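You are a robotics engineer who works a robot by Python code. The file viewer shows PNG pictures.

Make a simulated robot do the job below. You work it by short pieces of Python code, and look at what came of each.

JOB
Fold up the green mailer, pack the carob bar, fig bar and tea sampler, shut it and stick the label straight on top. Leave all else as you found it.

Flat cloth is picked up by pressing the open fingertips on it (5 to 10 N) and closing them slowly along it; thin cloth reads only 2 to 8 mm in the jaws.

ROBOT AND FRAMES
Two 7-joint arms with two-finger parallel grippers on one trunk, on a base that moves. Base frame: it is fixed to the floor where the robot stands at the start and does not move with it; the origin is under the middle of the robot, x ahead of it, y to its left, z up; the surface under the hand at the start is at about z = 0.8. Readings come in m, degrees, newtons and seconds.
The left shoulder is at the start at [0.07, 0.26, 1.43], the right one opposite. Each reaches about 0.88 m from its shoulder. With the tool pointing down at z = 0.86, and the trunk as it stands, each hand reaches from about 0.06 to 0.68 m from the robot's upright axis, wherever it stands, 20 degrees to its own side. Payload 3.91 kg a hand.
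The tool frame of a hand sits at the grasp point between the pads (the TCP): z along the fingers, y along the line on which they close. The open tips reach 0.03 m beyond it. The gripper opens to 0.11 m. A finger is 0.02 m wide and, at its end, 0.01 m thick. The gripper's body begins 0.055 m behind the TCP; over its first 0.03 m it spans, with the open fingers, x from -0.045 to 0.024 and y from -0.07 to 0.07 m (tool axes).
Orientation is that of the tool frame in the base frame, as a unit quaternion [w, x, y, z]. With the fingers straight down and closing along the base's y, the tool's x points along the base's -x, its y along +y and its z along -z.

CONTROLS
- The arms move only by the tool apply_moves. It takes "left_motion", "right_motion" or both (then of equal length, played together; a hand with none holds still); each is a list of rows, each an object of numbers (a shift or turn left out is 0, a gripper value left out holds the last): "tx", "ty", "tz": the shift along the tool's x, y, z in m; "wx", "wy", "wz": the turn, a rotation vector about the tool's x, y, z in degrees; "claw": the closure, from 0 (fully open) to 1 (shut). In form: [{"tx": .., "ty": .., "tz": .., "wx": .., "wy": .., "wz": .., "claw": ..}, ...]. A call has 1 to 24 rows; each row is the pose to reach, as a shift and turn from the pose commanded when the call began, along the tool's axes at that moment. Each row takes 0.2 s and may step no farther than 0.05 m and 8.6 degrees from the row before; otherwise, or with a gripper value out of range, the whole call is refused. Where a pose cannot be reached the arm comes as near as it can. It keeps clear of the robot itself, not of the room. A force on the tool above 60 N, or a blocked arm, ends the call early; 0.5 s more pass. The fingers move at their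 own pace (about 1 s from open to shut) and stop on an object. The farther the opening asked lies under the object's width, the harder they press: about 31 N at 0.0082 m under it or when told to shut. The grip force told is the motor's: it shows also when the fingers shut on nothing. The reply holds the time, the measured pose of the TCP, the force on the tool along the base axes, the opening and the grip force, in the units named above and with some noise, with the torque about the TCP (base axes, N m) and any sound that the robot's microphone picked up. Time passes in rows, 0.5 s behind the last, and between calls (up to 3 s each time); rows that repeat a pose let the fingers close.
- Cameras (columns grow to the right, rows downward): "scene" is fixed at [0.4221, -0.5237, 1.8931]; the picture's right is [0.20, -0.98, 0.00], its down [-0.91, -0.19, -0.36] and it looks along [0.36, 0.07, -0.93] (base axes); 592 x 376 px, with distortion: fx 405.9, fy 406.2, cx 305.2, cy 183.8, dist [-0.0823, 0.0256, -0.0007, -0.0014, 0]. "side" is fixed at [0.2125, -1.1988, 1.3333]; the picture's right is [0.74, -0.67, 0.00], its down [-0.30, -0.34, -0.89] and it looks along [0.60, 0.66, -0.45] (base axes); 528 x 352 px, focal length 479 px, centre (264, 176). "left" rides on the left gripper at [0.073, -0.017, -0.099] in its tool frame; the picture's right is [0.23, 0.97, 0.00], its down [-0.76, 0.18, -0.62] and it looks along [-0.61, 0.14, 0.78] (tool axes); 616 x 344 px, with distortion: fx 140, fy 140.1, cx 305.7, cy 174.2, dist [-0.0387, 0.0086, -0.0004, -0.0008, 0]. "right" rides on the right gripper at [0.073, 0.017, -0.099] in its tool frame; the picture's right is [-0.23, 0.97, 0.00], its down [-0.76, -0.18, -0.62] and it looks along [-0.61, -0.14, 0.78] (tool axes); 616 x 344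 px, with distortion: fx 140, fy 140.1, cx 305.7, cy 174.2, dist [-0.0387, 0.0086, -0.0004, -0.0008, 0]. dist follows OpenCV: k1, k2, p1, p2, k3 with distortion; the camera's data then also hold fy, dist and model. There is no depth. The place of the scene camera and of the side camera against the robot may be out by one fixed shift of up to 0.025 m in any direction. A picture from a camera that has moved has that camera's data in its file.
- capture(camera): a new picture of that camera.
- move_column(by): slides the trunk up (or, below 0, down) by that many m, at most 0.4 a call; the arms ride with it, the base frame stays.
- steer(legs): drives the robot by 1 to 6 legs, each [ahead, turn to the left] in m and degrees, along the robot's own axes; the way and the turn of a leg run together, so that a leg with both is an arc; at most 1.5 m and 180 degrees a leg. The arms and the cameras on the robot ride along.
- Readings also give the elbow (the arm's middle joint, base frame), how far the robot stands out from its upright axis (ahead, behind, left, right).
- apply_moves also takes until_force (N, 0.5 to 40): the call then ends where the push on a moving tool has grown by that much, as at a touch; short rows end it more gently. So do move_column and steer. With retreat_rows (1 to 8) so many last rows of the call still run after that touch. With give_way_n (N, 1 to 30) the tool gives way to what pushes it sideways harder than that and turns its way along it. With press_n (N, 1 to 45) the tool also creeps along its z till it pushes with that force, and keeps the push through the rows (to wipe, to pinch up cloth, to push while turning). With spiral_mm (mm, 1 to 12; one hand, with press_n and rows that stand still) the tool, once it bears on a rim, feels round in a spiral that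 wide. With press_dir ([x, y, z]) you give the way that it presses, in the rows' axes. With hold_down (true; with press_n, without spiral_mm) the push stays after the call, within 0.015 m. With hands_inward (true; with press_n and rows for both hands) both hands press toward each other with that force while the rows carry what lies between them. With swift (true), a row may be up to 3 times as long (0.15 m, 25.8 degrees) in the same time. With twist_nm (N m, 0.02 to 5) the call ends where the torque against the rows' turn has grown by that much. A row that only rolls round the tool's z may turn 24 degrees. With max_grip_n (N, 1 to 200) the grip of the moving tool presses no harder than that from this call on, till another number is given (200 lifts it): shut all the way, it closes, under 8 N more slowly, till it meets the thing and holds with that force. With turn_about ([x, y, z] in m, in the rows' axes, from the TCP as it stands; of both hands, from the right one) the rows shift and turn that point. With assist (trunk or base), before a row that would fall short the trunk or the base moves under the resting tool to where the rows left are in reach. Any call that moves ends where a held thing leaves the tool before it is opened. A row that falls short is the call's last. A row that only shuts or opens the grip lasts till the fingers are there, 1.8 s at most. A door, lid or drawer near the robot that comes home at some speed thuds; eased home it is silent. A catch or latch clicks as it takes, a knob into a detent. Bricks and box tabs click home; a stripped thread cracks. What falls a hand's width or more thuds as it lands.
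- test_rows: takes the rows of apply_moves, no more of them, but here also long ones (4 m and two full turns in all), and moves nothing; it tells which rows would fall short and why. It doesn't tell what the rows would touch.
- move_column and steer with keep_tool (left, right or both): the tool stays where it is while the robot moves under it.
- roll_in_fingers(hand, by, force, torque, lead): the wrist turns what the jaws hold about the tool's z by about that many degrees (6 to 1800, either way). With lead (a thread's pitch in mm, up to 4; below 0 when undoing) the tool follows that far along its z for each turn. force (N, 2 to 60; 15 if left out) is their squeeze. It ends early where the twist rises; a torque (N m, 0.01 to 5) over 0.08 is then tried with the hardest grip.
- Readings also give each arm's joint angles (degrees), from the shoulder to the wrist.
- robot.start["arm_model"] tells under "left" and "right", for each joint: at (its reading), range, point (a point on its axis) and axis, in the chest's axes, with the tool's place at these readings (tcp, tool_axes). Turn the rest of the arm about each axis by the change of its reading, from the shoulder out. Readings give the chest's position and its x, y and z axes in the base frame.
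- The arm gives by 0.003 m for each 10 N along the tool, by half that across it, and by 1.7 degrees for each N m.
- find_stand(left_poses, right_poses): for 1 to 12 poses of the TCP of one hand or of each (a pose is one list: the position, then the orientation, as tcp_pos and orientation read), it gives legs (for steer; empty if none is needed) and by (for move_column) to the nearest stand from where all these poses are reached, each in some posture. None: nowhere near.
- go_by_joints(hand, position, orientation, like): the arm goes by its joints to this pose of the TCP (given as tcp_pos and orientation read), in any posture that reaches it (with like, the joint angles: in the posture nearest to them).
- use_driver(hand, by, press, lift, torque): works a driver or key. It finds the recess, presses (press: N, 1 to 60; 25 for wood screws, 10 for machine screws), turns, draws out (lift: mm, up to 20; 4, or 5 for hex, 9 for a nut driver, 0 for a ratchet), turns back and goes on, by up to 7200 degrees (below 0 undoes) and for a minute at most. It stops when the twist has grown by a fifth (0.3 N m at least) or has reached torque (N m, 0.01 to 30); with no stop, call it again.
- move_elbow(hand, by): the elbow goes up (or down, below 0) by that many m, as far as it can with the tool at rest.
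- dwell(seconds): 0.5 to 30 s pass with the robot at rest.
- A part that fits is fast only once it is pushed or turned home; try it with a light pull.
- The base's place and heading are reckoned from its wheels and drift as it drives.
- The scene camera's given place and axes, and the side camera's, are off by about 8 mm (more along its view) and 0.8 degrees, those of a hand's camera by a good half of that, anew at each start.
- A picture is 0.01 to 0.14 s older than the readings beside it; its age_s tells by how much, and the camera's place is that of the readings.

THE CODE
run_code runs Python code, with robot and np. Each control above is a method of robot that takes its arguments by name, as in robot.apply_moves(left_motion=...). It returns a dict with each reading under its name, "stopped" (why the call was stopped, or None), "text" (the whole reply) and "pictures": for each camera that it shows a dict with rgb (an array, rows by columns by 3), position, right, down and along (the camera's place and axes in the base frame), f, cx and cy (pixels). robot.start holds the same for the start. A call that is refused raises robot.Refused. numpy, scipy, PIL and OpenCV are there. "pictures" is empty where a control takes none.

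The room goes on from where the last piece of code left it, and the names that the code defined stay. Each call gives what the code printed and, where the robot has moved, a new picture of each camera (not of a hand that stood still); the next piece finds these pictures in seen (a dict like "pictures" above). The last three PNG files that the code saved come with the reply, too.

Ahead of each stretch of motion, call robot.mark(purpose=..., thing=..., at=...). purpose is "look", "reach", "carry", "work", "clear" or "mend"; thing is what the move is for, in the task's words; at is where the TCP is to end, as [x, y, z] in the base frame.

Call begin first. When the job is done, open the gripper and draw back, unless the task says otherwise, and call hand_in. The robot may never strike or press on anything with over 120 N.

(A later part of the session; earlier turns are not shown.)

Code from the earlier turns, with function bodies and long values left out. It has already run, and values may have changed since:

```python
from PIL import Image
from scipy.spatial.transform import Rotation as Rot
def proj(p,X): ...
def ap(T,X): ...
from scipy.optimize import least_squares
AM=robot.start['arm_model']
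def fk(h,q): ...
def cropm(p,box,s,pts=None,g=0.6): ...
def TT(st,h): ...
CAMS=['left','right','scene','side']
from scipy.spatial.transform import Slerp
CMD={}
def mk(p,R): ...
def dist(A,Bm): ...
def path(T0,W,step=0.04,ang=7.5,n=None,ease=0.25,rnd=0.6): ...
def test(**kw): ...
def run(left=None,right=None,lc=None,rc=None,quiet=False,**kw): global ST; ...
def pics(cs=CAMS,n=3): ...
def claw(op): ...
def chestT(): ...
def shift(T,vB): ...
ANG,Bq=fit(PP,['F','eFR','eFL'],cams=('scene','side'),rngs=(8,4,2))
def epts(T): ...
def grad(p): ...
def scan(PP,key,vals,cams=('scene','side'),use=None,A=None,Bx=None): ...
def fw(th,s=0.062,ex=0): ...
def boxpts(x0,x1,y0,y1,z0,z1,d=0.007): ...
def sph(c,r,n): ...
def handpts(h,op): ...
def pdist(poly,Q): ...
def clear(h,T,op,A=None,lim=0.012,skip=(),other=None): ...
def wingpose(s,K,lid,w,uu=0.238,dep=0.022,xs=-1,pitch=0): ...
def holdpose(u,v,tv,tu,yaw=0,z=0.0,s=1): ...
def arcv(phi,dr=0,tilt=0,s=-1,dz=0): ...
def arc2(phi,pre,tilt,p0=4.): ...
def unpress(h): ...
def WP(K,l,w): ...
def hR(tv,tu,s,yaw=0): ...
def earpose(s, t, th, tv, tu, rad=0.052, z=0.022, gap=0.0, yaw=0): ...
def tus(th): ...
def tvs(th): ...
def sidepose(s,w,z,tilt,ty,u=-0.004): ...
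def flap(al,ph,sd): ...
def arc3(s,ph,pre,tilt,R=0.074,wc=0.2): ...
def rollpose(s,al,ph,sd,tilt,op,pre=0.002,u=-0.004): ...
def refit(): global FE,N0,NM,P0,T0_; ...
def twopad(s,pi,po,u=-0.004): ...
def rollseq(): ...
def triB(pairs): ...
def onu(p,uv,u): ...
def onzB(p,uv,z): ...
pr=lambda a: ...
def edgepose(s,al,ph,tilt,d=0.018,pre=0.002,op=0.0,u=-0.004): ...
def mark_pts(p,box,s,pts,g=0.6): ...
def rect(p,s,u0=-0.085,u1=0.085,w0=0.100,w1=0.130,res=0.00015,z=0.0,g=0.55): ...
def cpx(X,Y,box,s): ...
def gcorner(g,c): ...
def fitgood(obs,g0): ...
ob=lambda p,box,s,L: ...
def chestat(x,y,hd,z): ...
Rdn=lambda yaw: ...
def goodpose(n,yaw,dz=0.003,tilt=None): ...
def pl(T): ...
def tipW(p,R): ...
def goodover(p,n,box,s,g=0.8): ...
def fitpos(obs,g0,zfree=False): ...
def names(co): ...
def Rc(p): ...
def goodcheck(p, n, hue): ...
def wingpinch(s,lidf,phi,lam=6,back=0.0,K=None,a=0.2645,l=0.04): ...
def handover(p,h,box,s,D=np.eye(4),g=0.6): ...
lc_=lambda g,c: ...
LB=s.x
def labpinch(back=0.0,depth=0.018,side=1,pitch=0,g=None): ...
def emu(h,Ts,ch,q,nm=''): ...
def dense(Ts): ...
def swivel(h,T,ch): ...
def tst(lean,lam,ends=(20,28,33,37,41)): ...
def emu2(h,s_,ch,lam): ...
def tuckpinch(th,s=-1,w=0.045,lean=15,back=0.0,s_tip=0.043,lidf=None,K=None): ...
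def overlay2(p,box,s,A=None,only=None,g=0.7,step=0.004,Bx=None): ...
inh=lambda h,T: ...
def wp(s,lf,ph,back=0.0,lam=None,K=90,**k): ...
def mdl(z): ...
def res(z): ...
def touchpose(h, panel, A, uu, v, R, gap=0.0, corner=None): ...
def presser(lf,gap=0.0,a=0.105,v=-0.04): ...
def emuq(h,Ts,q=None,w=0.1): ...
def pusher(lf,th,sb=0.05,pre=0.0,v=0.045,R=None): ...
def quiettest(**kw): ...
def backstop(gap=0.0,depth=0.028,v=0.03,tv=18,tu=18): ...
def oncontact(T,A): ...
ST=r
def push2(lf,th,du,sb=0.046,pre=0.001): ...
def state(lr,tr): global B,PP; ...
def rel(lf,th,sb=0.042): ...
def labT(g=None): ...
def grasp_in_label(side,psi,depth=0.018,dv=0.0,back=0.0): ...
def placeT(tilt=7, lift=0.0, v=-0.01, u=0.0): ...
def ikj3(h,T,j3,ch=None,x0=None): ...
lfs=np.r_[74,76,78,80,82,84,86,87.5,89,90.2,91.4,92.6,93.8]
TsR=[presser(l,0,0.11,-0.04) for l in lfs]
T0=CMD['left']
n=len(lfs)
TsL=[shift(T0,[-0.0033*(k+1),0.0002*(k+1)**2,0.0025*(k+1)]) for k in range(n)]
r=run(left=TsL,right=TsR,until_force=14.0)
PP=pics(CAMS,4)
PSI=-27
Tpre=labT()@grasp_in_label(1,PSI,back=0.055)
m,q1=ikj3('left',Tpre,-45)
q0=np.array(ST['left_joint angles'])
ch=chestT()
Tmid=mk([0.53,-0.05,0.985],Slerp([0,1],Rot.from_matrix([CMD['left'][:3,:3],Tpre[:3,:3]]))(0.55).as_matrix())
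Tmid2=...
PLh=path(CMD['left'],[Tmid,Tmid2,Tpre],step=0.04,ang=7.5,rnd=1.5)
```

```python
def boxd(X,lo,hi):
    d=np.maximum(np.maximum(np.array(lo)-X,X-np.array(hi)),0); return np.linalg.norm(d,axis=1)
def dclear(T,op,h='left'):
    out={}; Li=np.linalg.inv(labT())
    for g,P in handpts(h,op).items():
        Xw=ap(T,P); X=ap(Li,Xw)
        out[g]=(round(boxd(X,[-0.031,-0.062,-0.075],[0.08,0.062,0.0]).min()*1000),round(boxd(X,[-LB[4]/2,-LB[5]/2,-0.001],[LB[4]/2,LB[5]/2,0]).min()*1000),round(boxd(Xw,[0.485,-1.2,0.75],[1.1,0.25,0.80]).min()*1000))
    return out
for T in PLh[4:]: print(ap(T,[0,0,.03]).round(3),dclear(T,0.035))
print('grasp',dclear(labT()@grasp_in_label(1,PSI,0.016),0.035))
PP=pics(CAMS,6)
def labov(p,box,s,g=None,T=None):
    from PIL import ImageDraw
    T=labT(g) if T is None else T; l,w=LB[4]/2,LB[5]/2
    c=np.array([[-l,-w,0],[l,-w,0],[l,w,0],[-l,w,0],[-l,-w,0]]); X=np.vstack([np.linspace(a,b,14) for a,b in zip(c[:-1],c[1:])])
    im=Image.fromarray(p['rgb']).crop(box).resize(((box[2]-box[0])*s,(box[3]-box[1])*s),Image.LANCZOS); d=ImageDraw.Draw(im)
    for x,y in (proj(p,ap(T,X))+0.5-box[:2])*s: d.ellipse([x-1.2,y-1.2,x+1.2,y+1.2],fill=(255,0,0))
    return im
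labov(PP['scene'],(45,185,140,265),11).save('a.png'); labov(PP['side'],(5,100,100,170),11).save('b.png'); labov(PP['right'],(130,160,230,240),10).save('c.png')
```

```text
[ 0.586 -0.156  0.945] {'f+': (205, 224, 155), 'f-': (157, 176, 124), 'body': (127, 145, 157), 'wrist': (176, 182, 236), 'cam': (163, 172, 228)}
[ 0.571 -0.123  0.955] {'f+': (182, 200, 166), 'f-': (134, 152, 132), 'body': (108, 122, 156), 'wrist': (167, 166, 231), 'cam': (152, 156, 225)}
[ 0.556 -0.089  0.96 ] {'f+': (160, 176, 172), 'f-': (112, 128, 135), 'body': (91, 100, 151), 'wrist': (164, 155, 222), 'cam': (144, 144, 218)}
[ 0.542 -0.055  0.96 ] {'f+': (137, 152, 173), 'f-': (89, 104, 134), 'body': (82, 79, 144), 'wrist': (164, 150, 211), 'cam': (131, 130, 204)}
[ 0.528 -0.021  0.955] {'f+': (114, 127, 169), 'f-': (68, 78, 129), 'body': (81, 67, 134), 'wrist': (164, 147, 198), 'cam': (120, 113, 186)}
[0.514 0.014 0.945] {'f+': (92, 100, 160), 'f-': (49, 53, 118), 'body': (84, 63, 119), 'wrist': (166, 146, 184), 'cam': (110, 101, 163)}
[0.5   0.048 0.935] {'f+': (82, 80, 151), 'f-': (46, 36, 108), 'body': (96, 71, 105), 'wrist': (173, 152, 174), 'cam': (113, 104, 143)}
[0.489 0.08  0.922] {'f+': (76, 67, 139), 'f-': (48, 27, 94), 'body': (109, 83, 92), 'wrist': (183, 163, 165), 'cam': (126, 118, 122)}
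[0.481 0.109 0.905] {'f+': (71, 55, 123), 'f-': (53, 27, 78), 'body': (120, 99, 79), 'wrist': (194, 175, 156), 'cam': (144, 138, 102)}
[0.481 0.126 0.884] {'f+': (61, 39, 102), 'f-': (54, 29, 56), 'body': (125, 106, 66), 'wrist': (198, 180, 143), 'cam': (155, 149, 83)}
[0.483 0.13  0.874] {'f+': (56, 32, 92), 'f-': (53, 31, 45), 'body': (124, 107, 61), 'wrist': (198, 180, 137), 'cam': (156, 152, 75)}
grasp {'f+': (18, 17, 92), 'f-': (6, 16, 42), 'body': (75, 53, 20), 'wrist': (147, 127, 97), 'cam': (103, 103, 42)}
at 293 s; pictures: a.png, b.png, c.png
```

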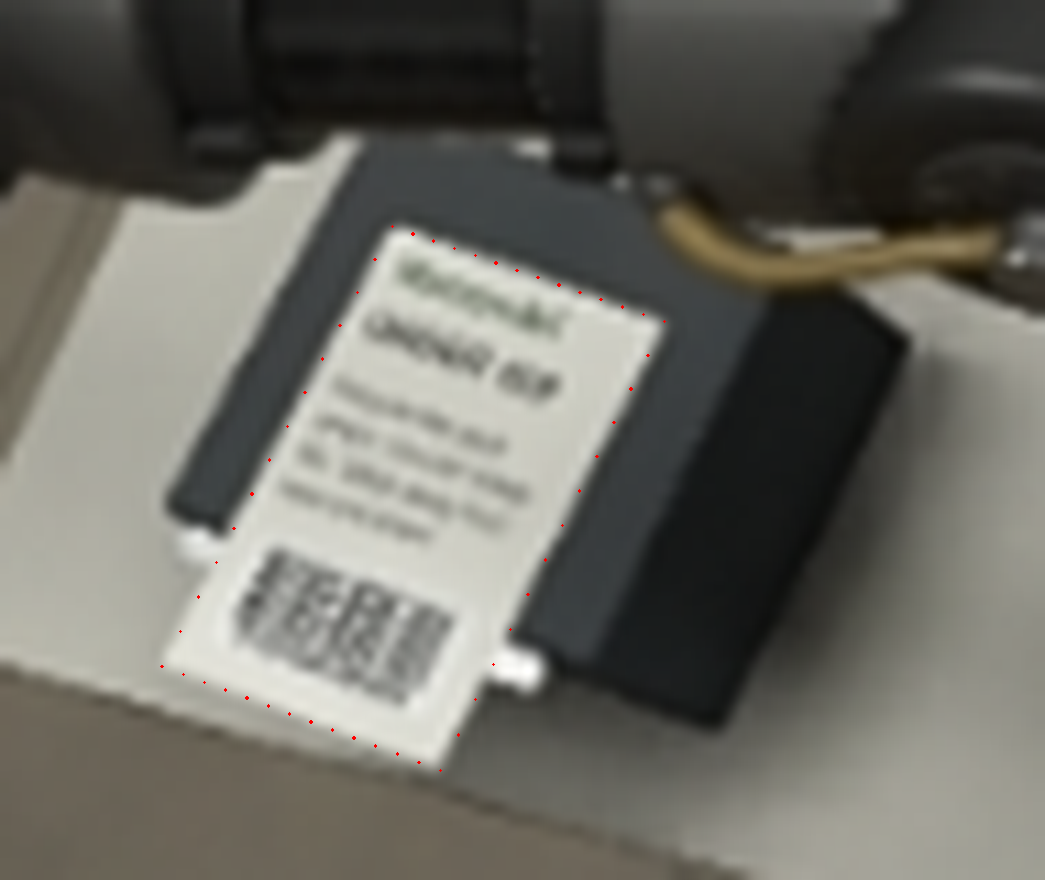

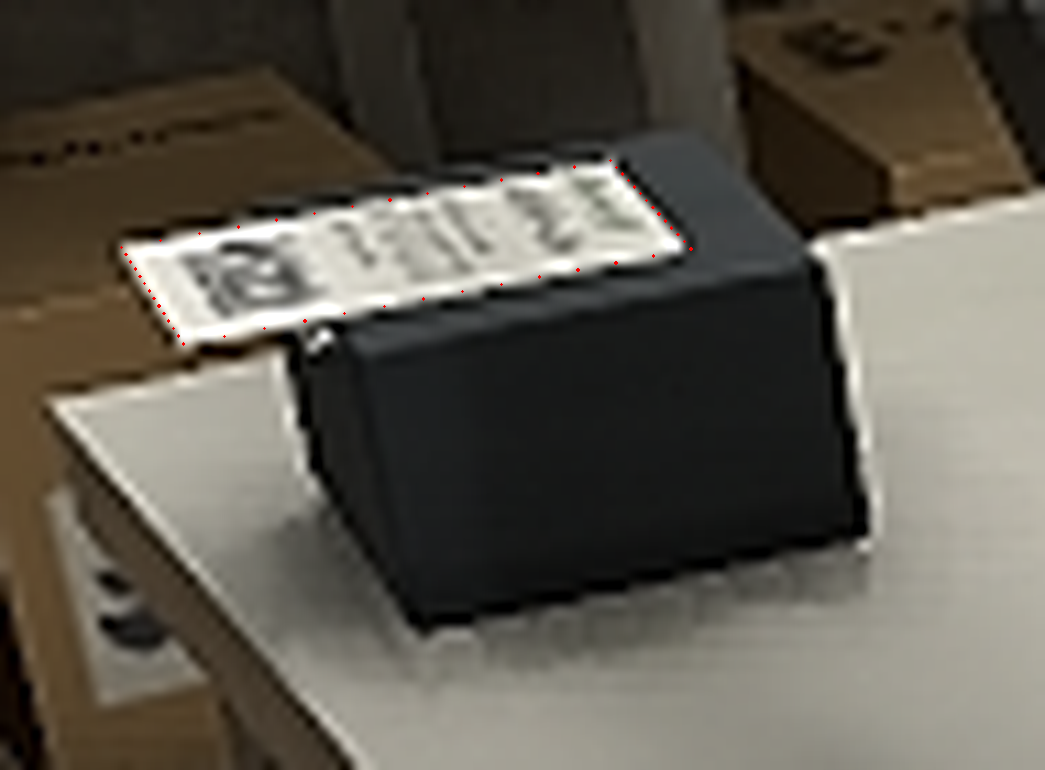

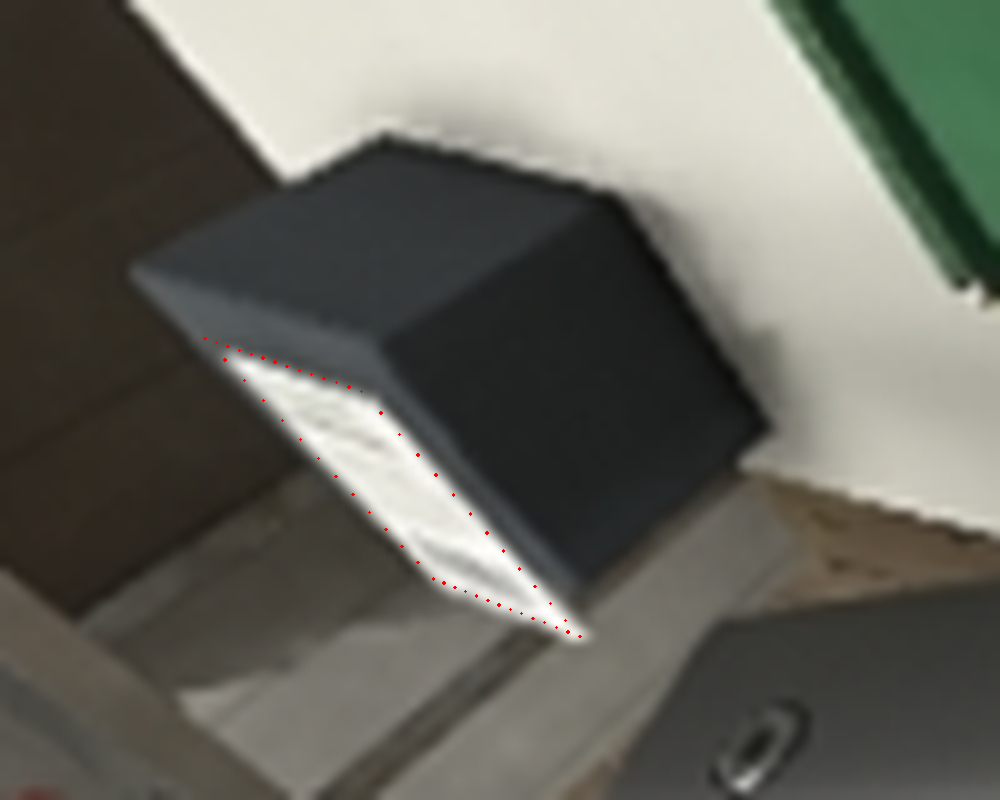

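```python
TsR=path(CMD['right'],[shift(CMD['right'],[0.002,-0.003,0.032])],n=7)
ops=np.interp(np.arange(len(PLh)),[3,11],[0.0,0.034])
robot.mark(purpose='reach',thing='label',at=[float(x) for x in Tpre[:3,3]])
r=run(left=PLh,right=TsR,lc=[float(claw(o)) for o in ops])
print(r['chest position'],r['left_elbow'])
PP=pics(CAMS,4)
Image.fromarray(np.asarray(cropm(PP['side'],(120,90,290,225),7))).save('a.png')
labov(PP['left'],(200,50,440,230),5).save('b.png'); labov(PP['side'],(0,90,110,190),9).save('c.png')
```

```text
t 297.0 stopped: None ["left joints allow a turn about the tool's z of: [170.0, -270.0]", "right joints allow a turn about the tool's z of: [210.0, -170.0]"]
  left tipB [-269.9  505.6   69.8] F_B [ 0.1 -0.1  0.3] Tq [-0.01, 0.0, 0.01] op 0.0337 g 0.1 err [ 2.3  0.4 -3.1] 0.6 q [ -3  63 -80  64  85  41   0]
  right tipB [-19.1 -43.2 102.9] F_B [-0.9  0.5  0.1] Tq [-0.02, -0.01, 0.01] op 0.0 g 22.2 err [ 1.3 -0.6 -1.2] 0.6 q [  83   17 -101   81  -57   -2  -28]
[0.1714, -0.3744, 1.3003] [0.2056, 0.2116, 1.1]
at 297 s; pictures: scene, right, left, side, a.png, b.png, c.png
```

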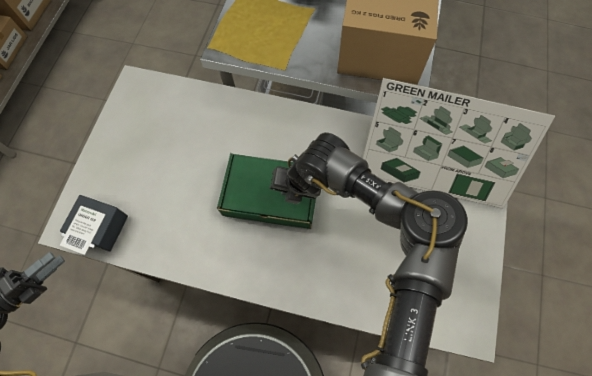

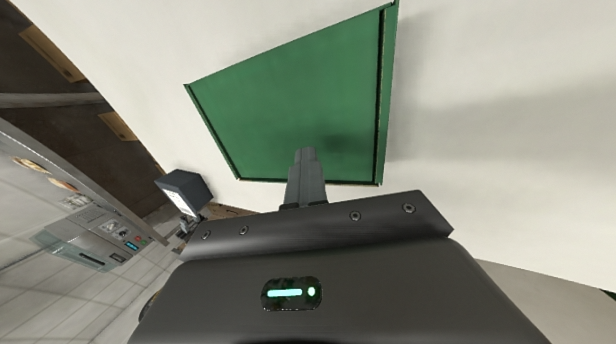

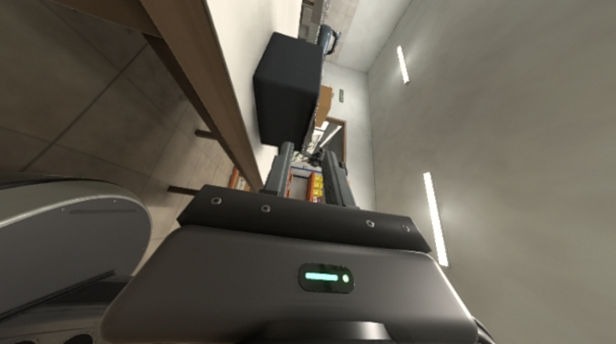

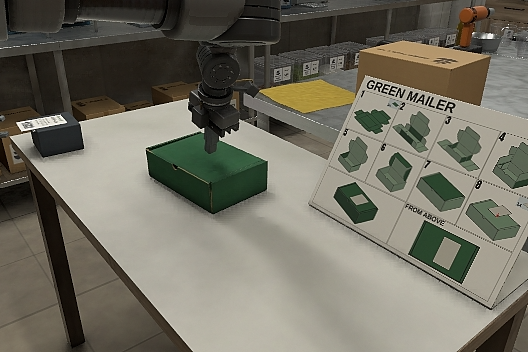

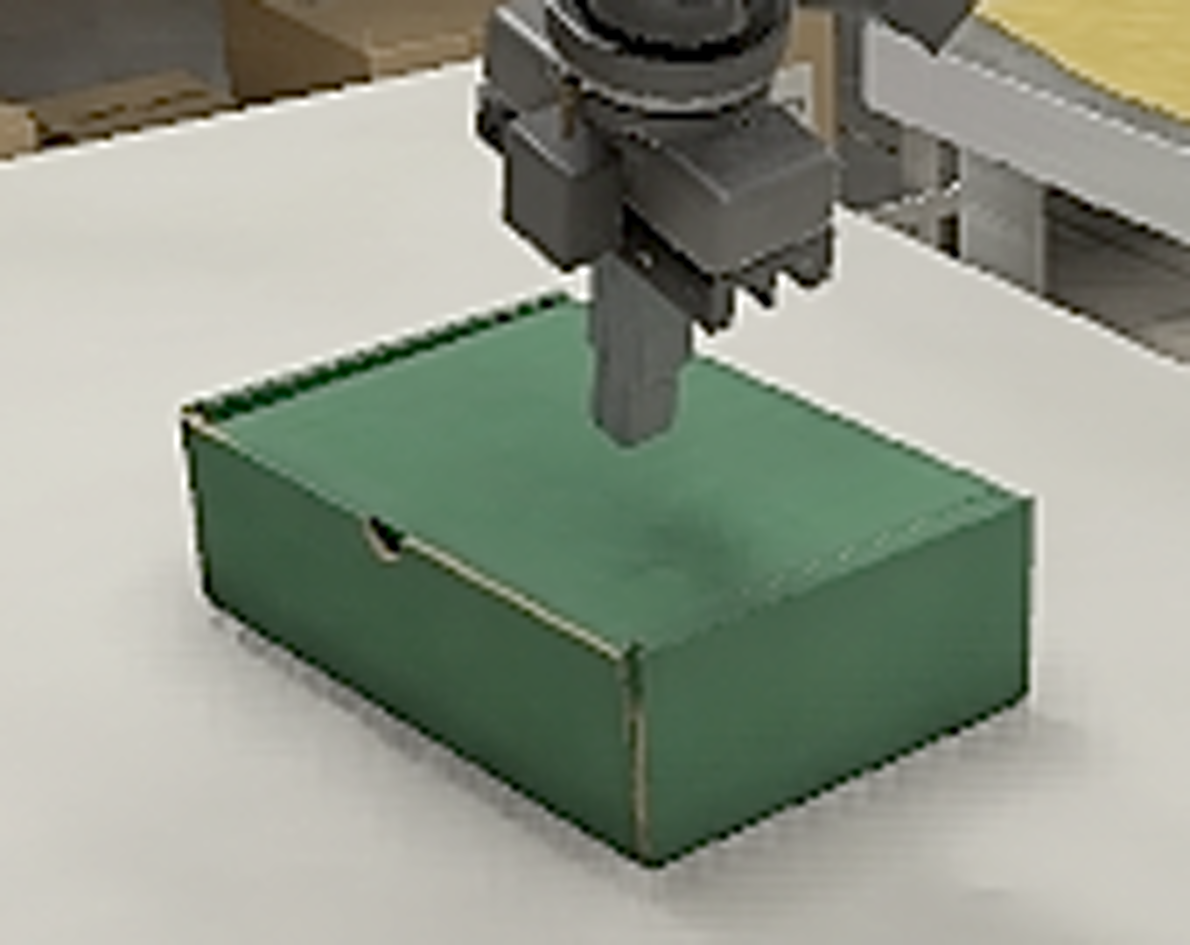

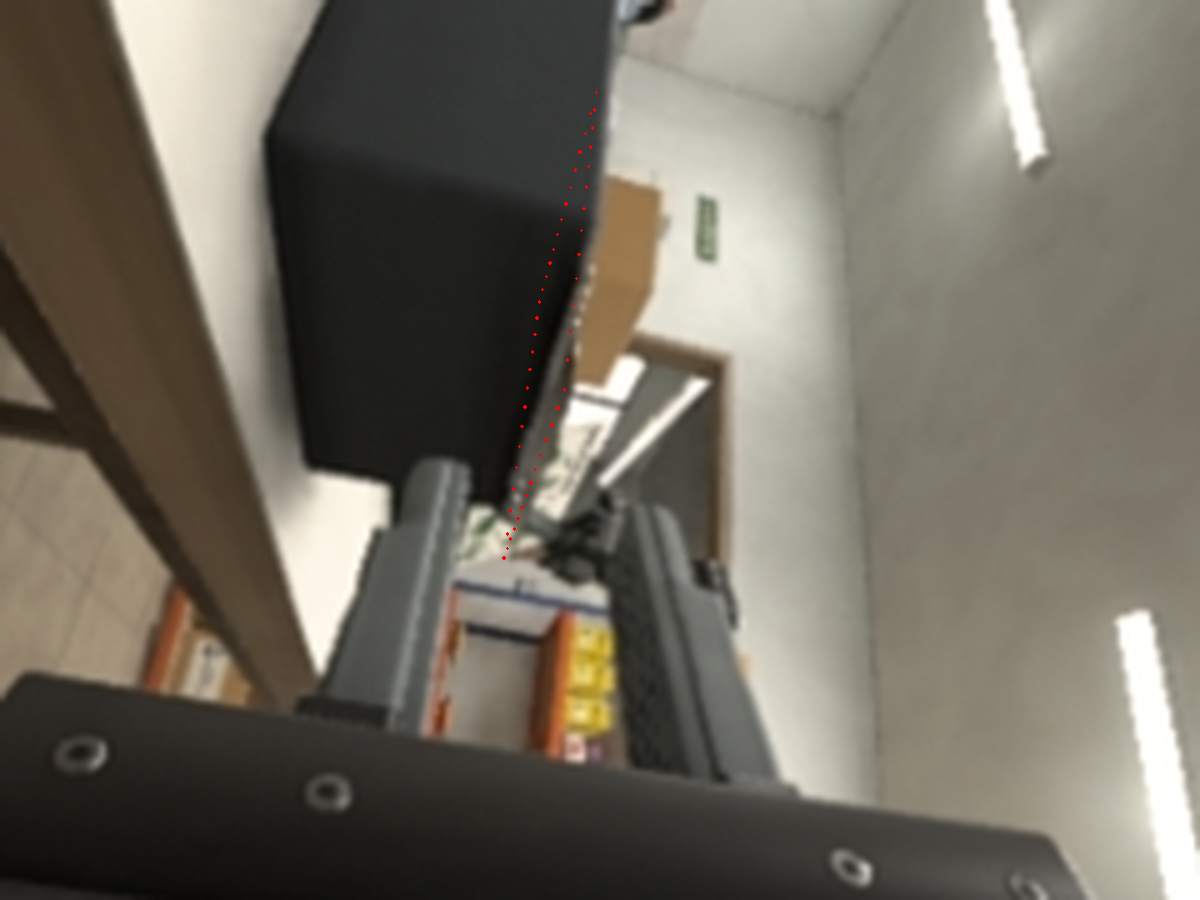

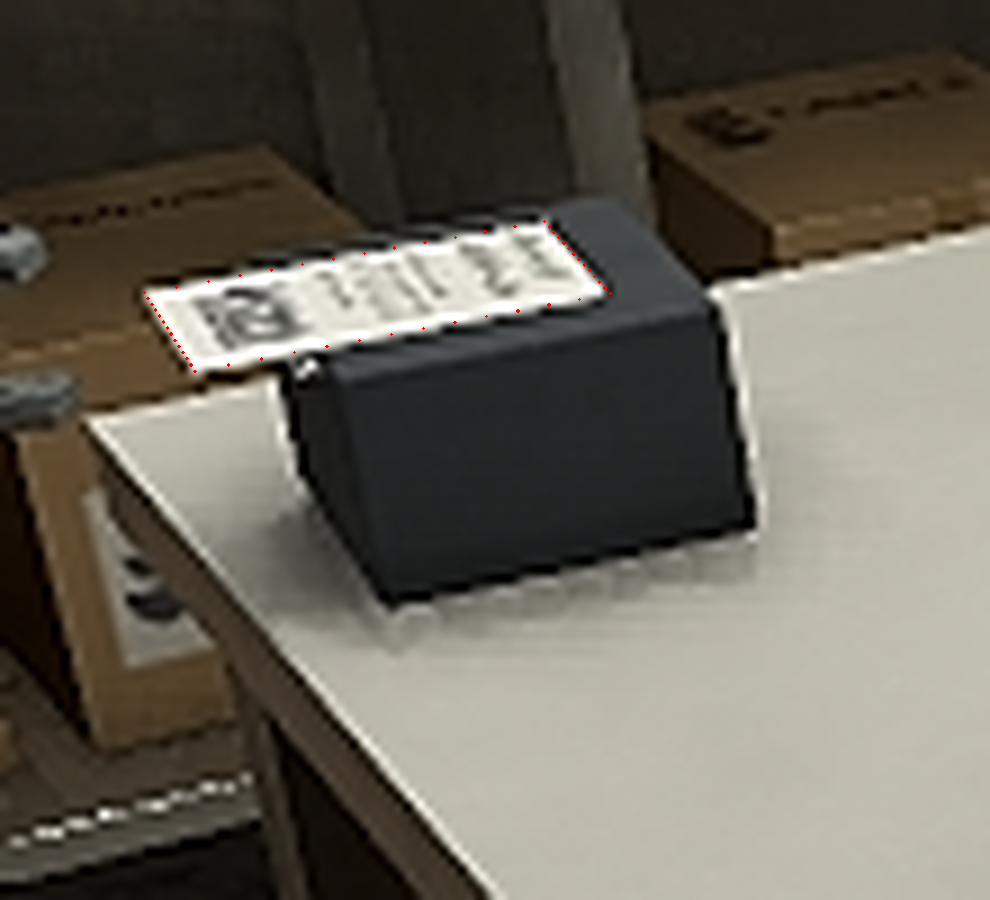

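```python
from PIL import ImageDraw
PP=pics(CAMS,8)
def fingedges(op):
    o=op/2; E=[]
    for s in (1,-1):
        c=np.array([[-.01,s*o,.005],[-.01,s*o,.03],[.01,s*o,.03],[.01,s*o,.005]]); E+= [np.linspace(a,b,8) for a,b in zip(c[:-1],c[1:])]
        c[:,1]=s*(o+.009); E+= [np.linspace(a,b,8) for a,b in zip(c[:-1],c[1:])]
    return np.vstack(E)
def labov2(p,box,s,T=None,gam=1.0,dz=0):
    q=dict(p); q['rgb']=(255*(p['rgb']/255.)**gam).astype(np.uint8)
    T=labT() if T is None else T; T=T.copy(); T[2,3]+=dz
    im=labov(q,box,s,T=T); d=ImageDraw.Draw(im)
    for x,y in (proj(p,ap(TT(ST,'left'),fingedges(ST['left_opening'])))+0.5-box[:2])*s: d.ellipse([x-1.2,y-1.2,x+1.2,y+1.2],fill=(0,255,255))
    return im
labov2(PP['left'],(265,50,365,180),9,gam=0.6).save('a.png')
labov2(PP['scene'],(10,190,130,300),9).save('b.png')
labov2(PP['side'],(0,105,60,150),18,gam=0.7).save('c.png')
print(TT(ST,'left').round(4), PP['left']['position'])
```

```text
[[ 0.5561 -0.0072  0.8311  0.4603]
 [ 0.8311  0.0074 -0.5561  0.1469]
 [-0.0022  0.9999  0.0101  0.871 ]
 [ 0.      0.      0.      1.    ]] [0.4196 0.2657 0.854 ]
at 297 s; pictures: a.png, b.png, c.png
```

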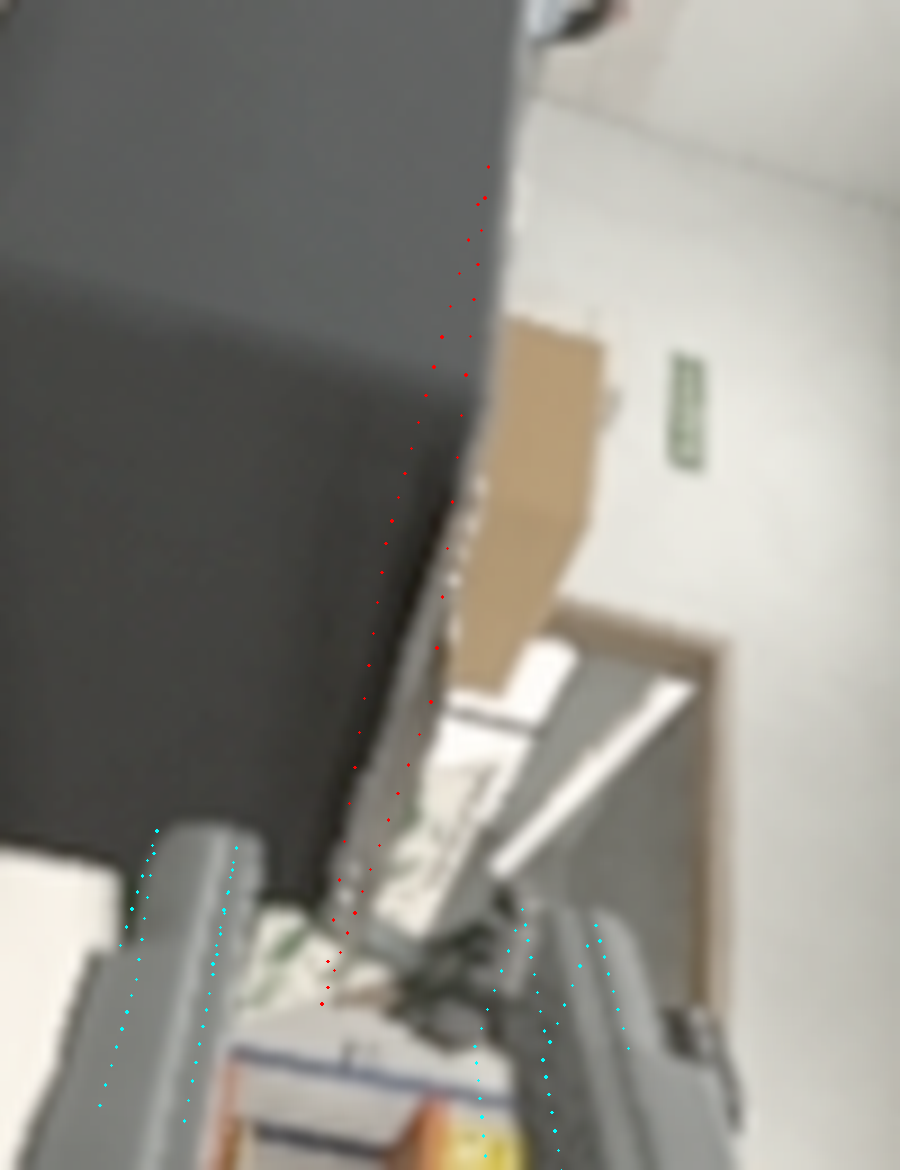

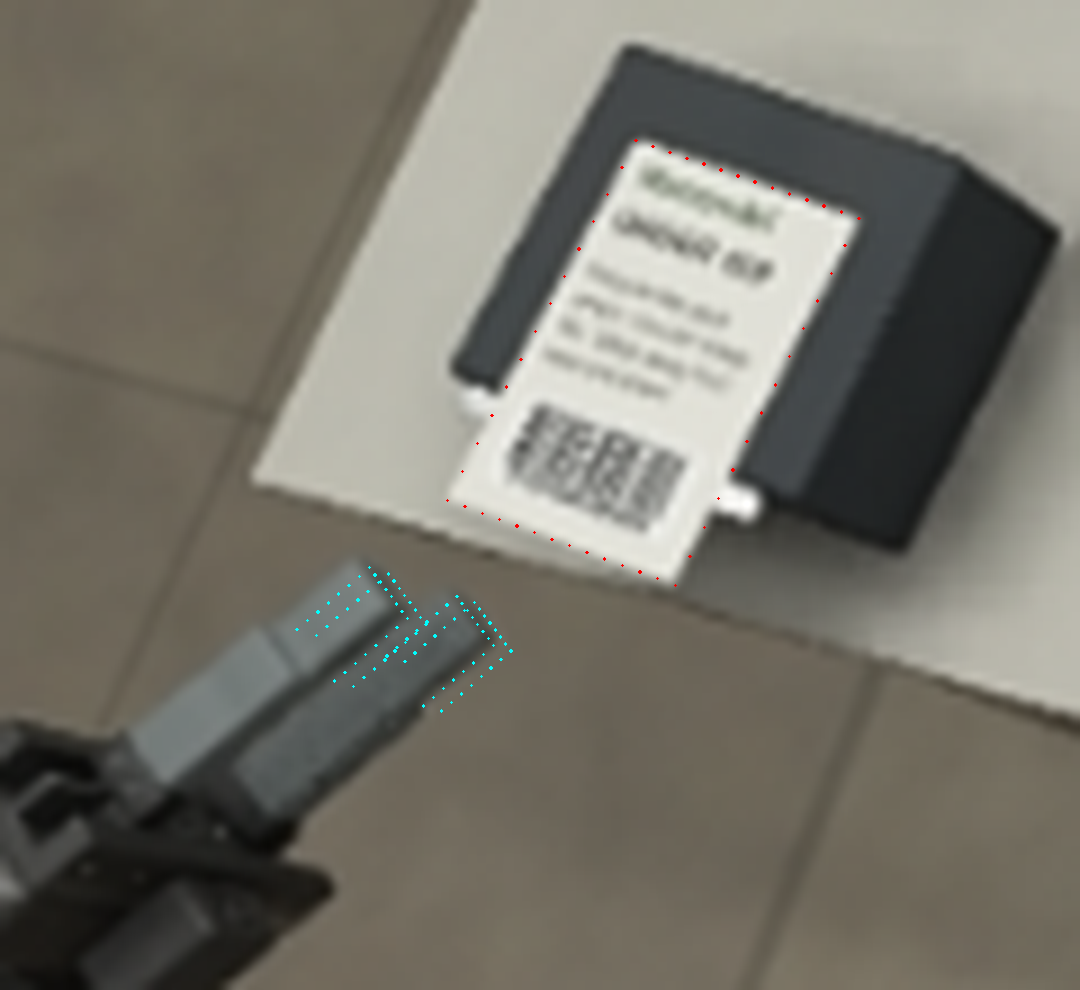

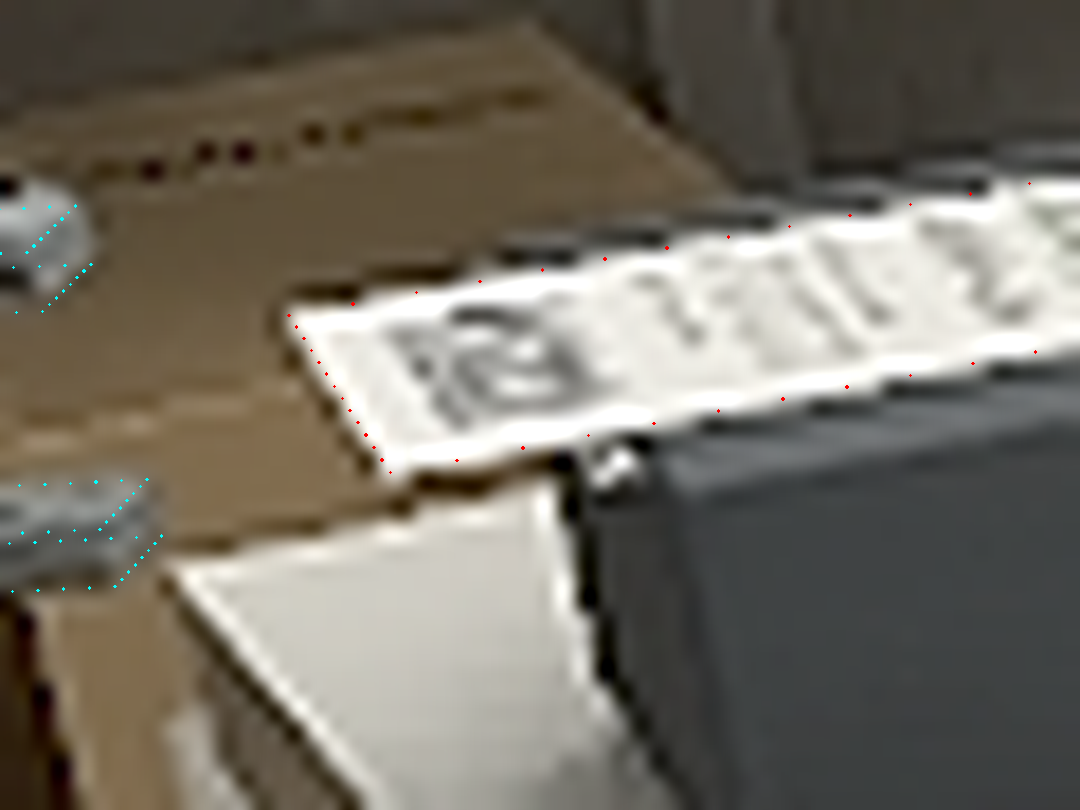

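```python
Tg=labT()@grasp_in_label(1,PSI,depth=0.016,dv=-0.003); Tg[2,3]+=0.0005
Ts=path(CMD['left'],[Tg],step=0.014)
print(len(Ts),quiettest(left=Ts))
robot.mark(purpose='reach',thing='label',at=[float(x) for x in Tg[:3,3]])
r=run(left=Ts,lc=[float(claw(o)) for o in np.linspace(0.032,0.02,len(Ts))])
PP=pics(CAMS,6)
labov2(PP['left'],(265,50,365,180),9,gam=0.6).save('a.png')
labov2(PP['scene'],(10,190,130,300),9).save('b.png')
labov2(PP['side'],(0,105,60,150),18,gam=0.7).save('c.png')
print(TT(ST,'left').round(4))
```

```text
5 every row is in reach
t 298.4 stopped: None ["left joints allow a turn about the tool's z of: [160.0, -260.0]"]
  left tipB [-229.2  469.9   70.9] F_B [-0.1 -0.1  0.3] Tq [-0.03, -0.03, 0.0] op 0.0205 g 0.1 err [ 1.2 -0.  -2.4] 0.4 q [  0  65 -77  74  70  39 -13]
  right tipB [-19.1 -43.2 102.8] F_B [-0.7  0.2  0.7] Tq [-0.02, 0.02, 0.0] op 0.0 g 22.5 err [ 1.3 -0.6 -1.3] 0.5 q [  83   17 -101   81  -57   -2  -28]
[[ 0.5567 -0.0063  0.8307  0.5026]
 [ 0.8307 -0.0002 -0.5567  0.1132]
 [ 0.0037  1.      0.0052  0.8722]
 [ 0.      0.      0.      1.    ]]
at 298 s; pictures: scene, left, side, a.png, b.png, c.png
```

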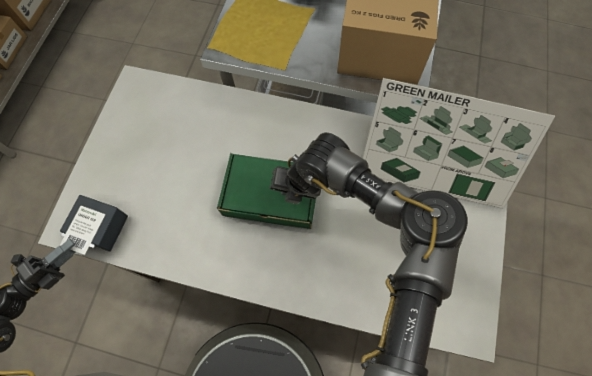

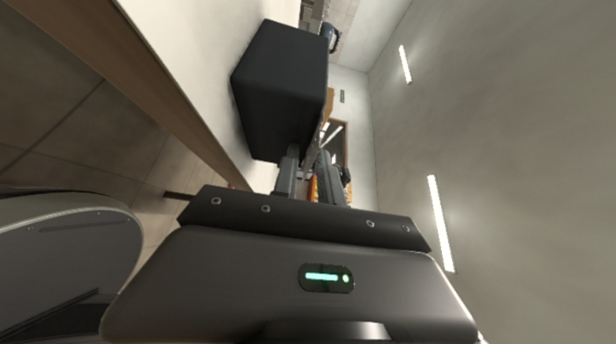

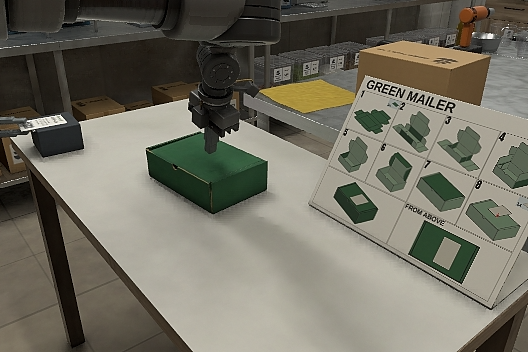

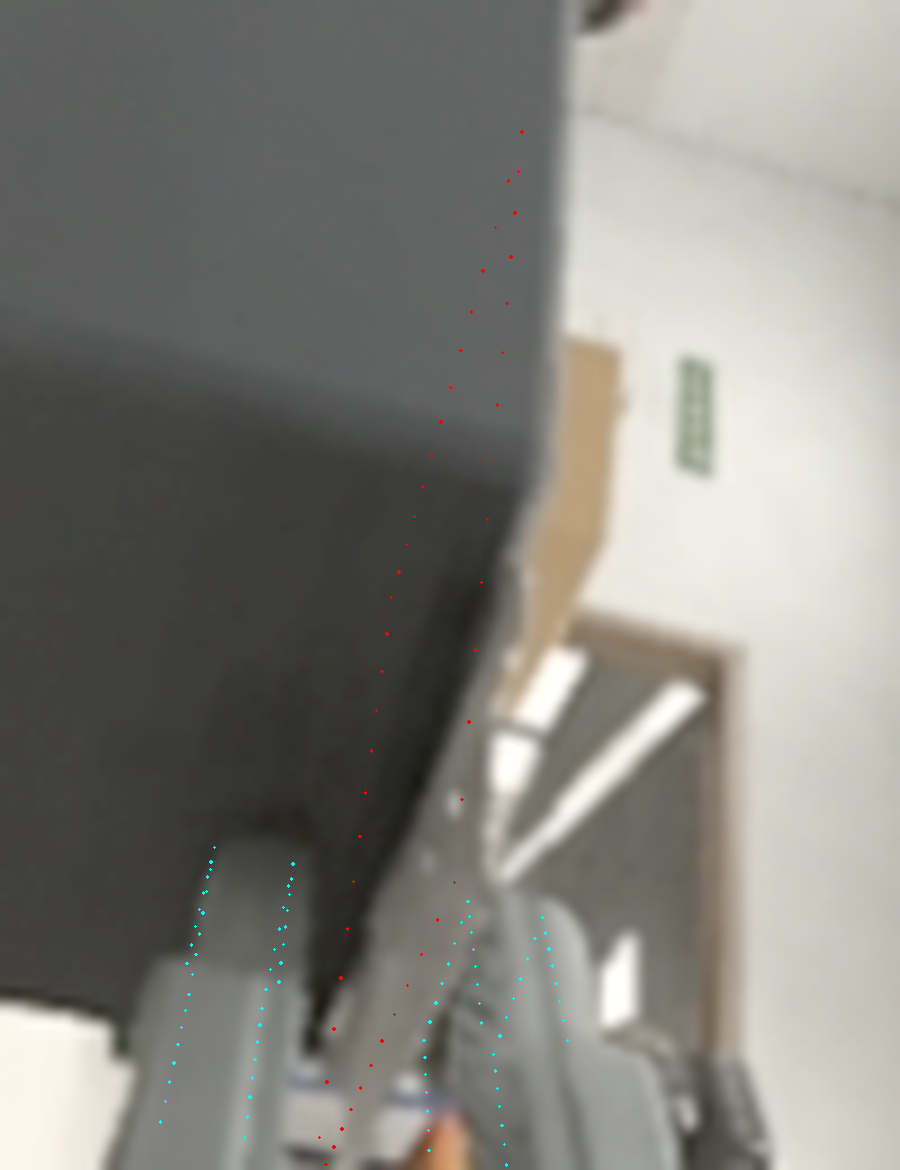

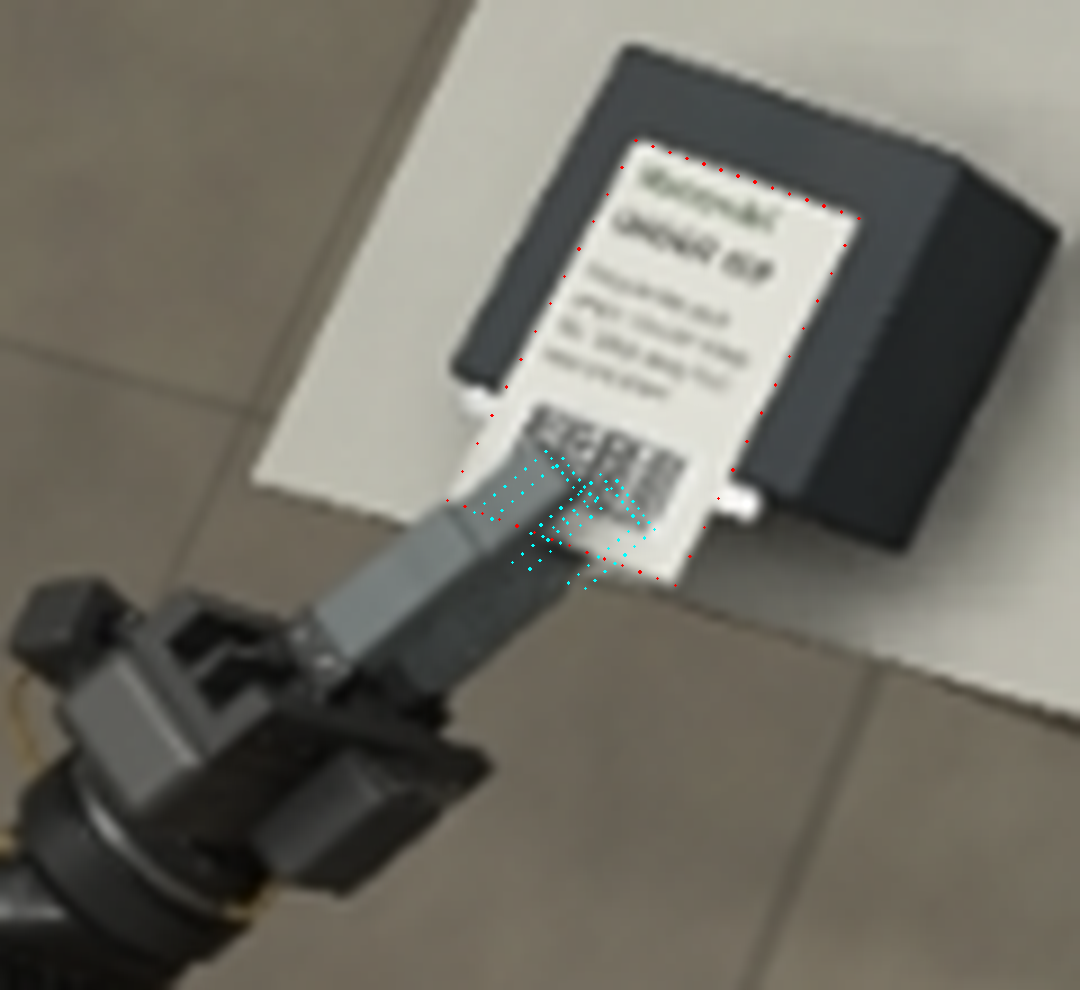

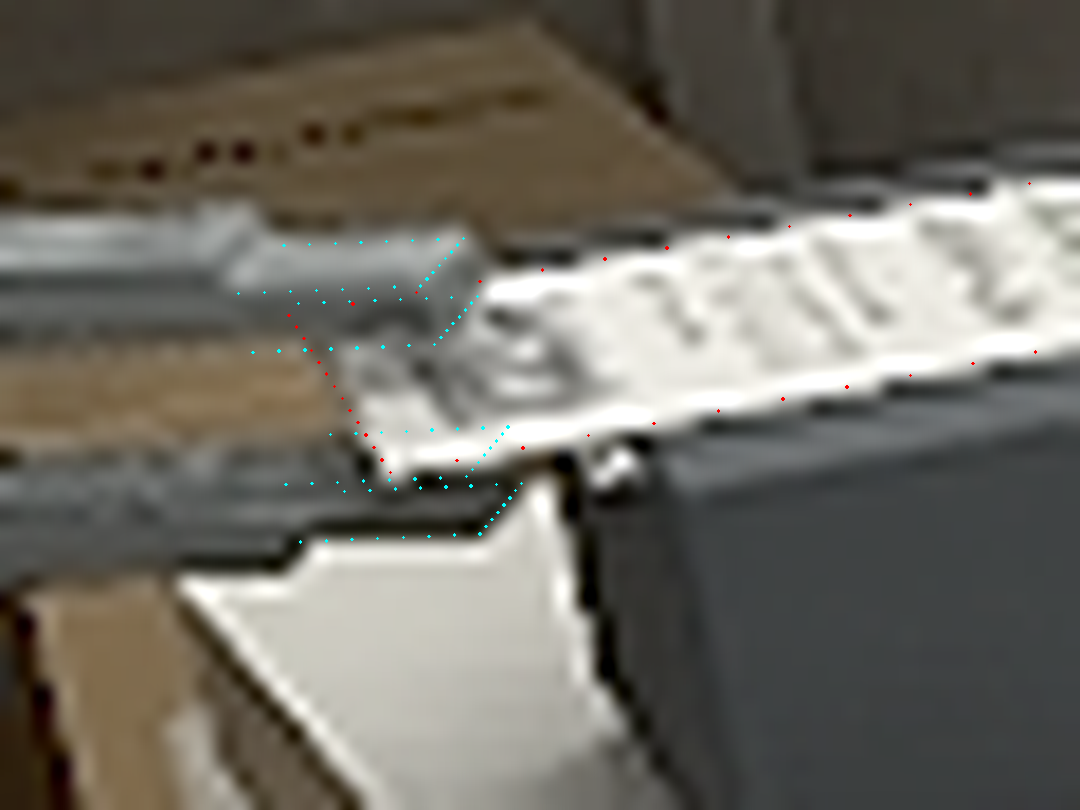

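```python
T0=CMD['left']; T1=T0.copy(); T1[2,3]+=0.0032
Tm=T0.copy(); Tm[2,3]+=0.002
robot.mark(purpose='reach',thing='label',at=[float(x) for x in T1[:3,3]])
r=run(left=[Tm,T1,T1,T1],lc=[float(claw(0.013)),float(claw(0.006)),1.0,1.0])
PP=pics(CAMS,6)
labov2(PP['left'],(265,50,365,180),9,gam=0.6).save('a.png')
labov2(PP['scene'],(10,190,130,300),9).save('b.png')
labov2(PP['side'],(0,100,90,160),12,gam=0.7).save('c.png')
print(TT(ST,'left').round(4))
```

```text
t 299.8 stopped: None ["left joints allow a turn about the tool's z of: [160.0, -260.0]"]
  left tipB [-227.9  471.6   72.2] F_B [-1.7  0.5 -2.5] Tq [0.06, 0.39, -0.02] op 0.0027 g 30.8 err [ 2.5  1.7 -3.8] 0.7 q [  0  66 -78  76  69  38 -14]
  right tipB [-18.6 -44.4 103.4] F_B [ 0.4 -0.6  0. ] Tq [0.02, -0.01, 0.03] op 0.0 g 22.6 err [ 1.8 -1.8 -0.7] 0.5 q [  83   17 -101   81  -57   -2  -28]
[[ 0.5577  0.0114  0.83    0.5038]
 [ 0.83   -0.0003 -0.5577  0.115 ]
 [-0.0061  0.9999 -0.0096  0.874 ]
 [ 0.      0.      0.      1.    ]]
at 300 s; pictures: scene, left, side, a.png, b.png, c.png
```

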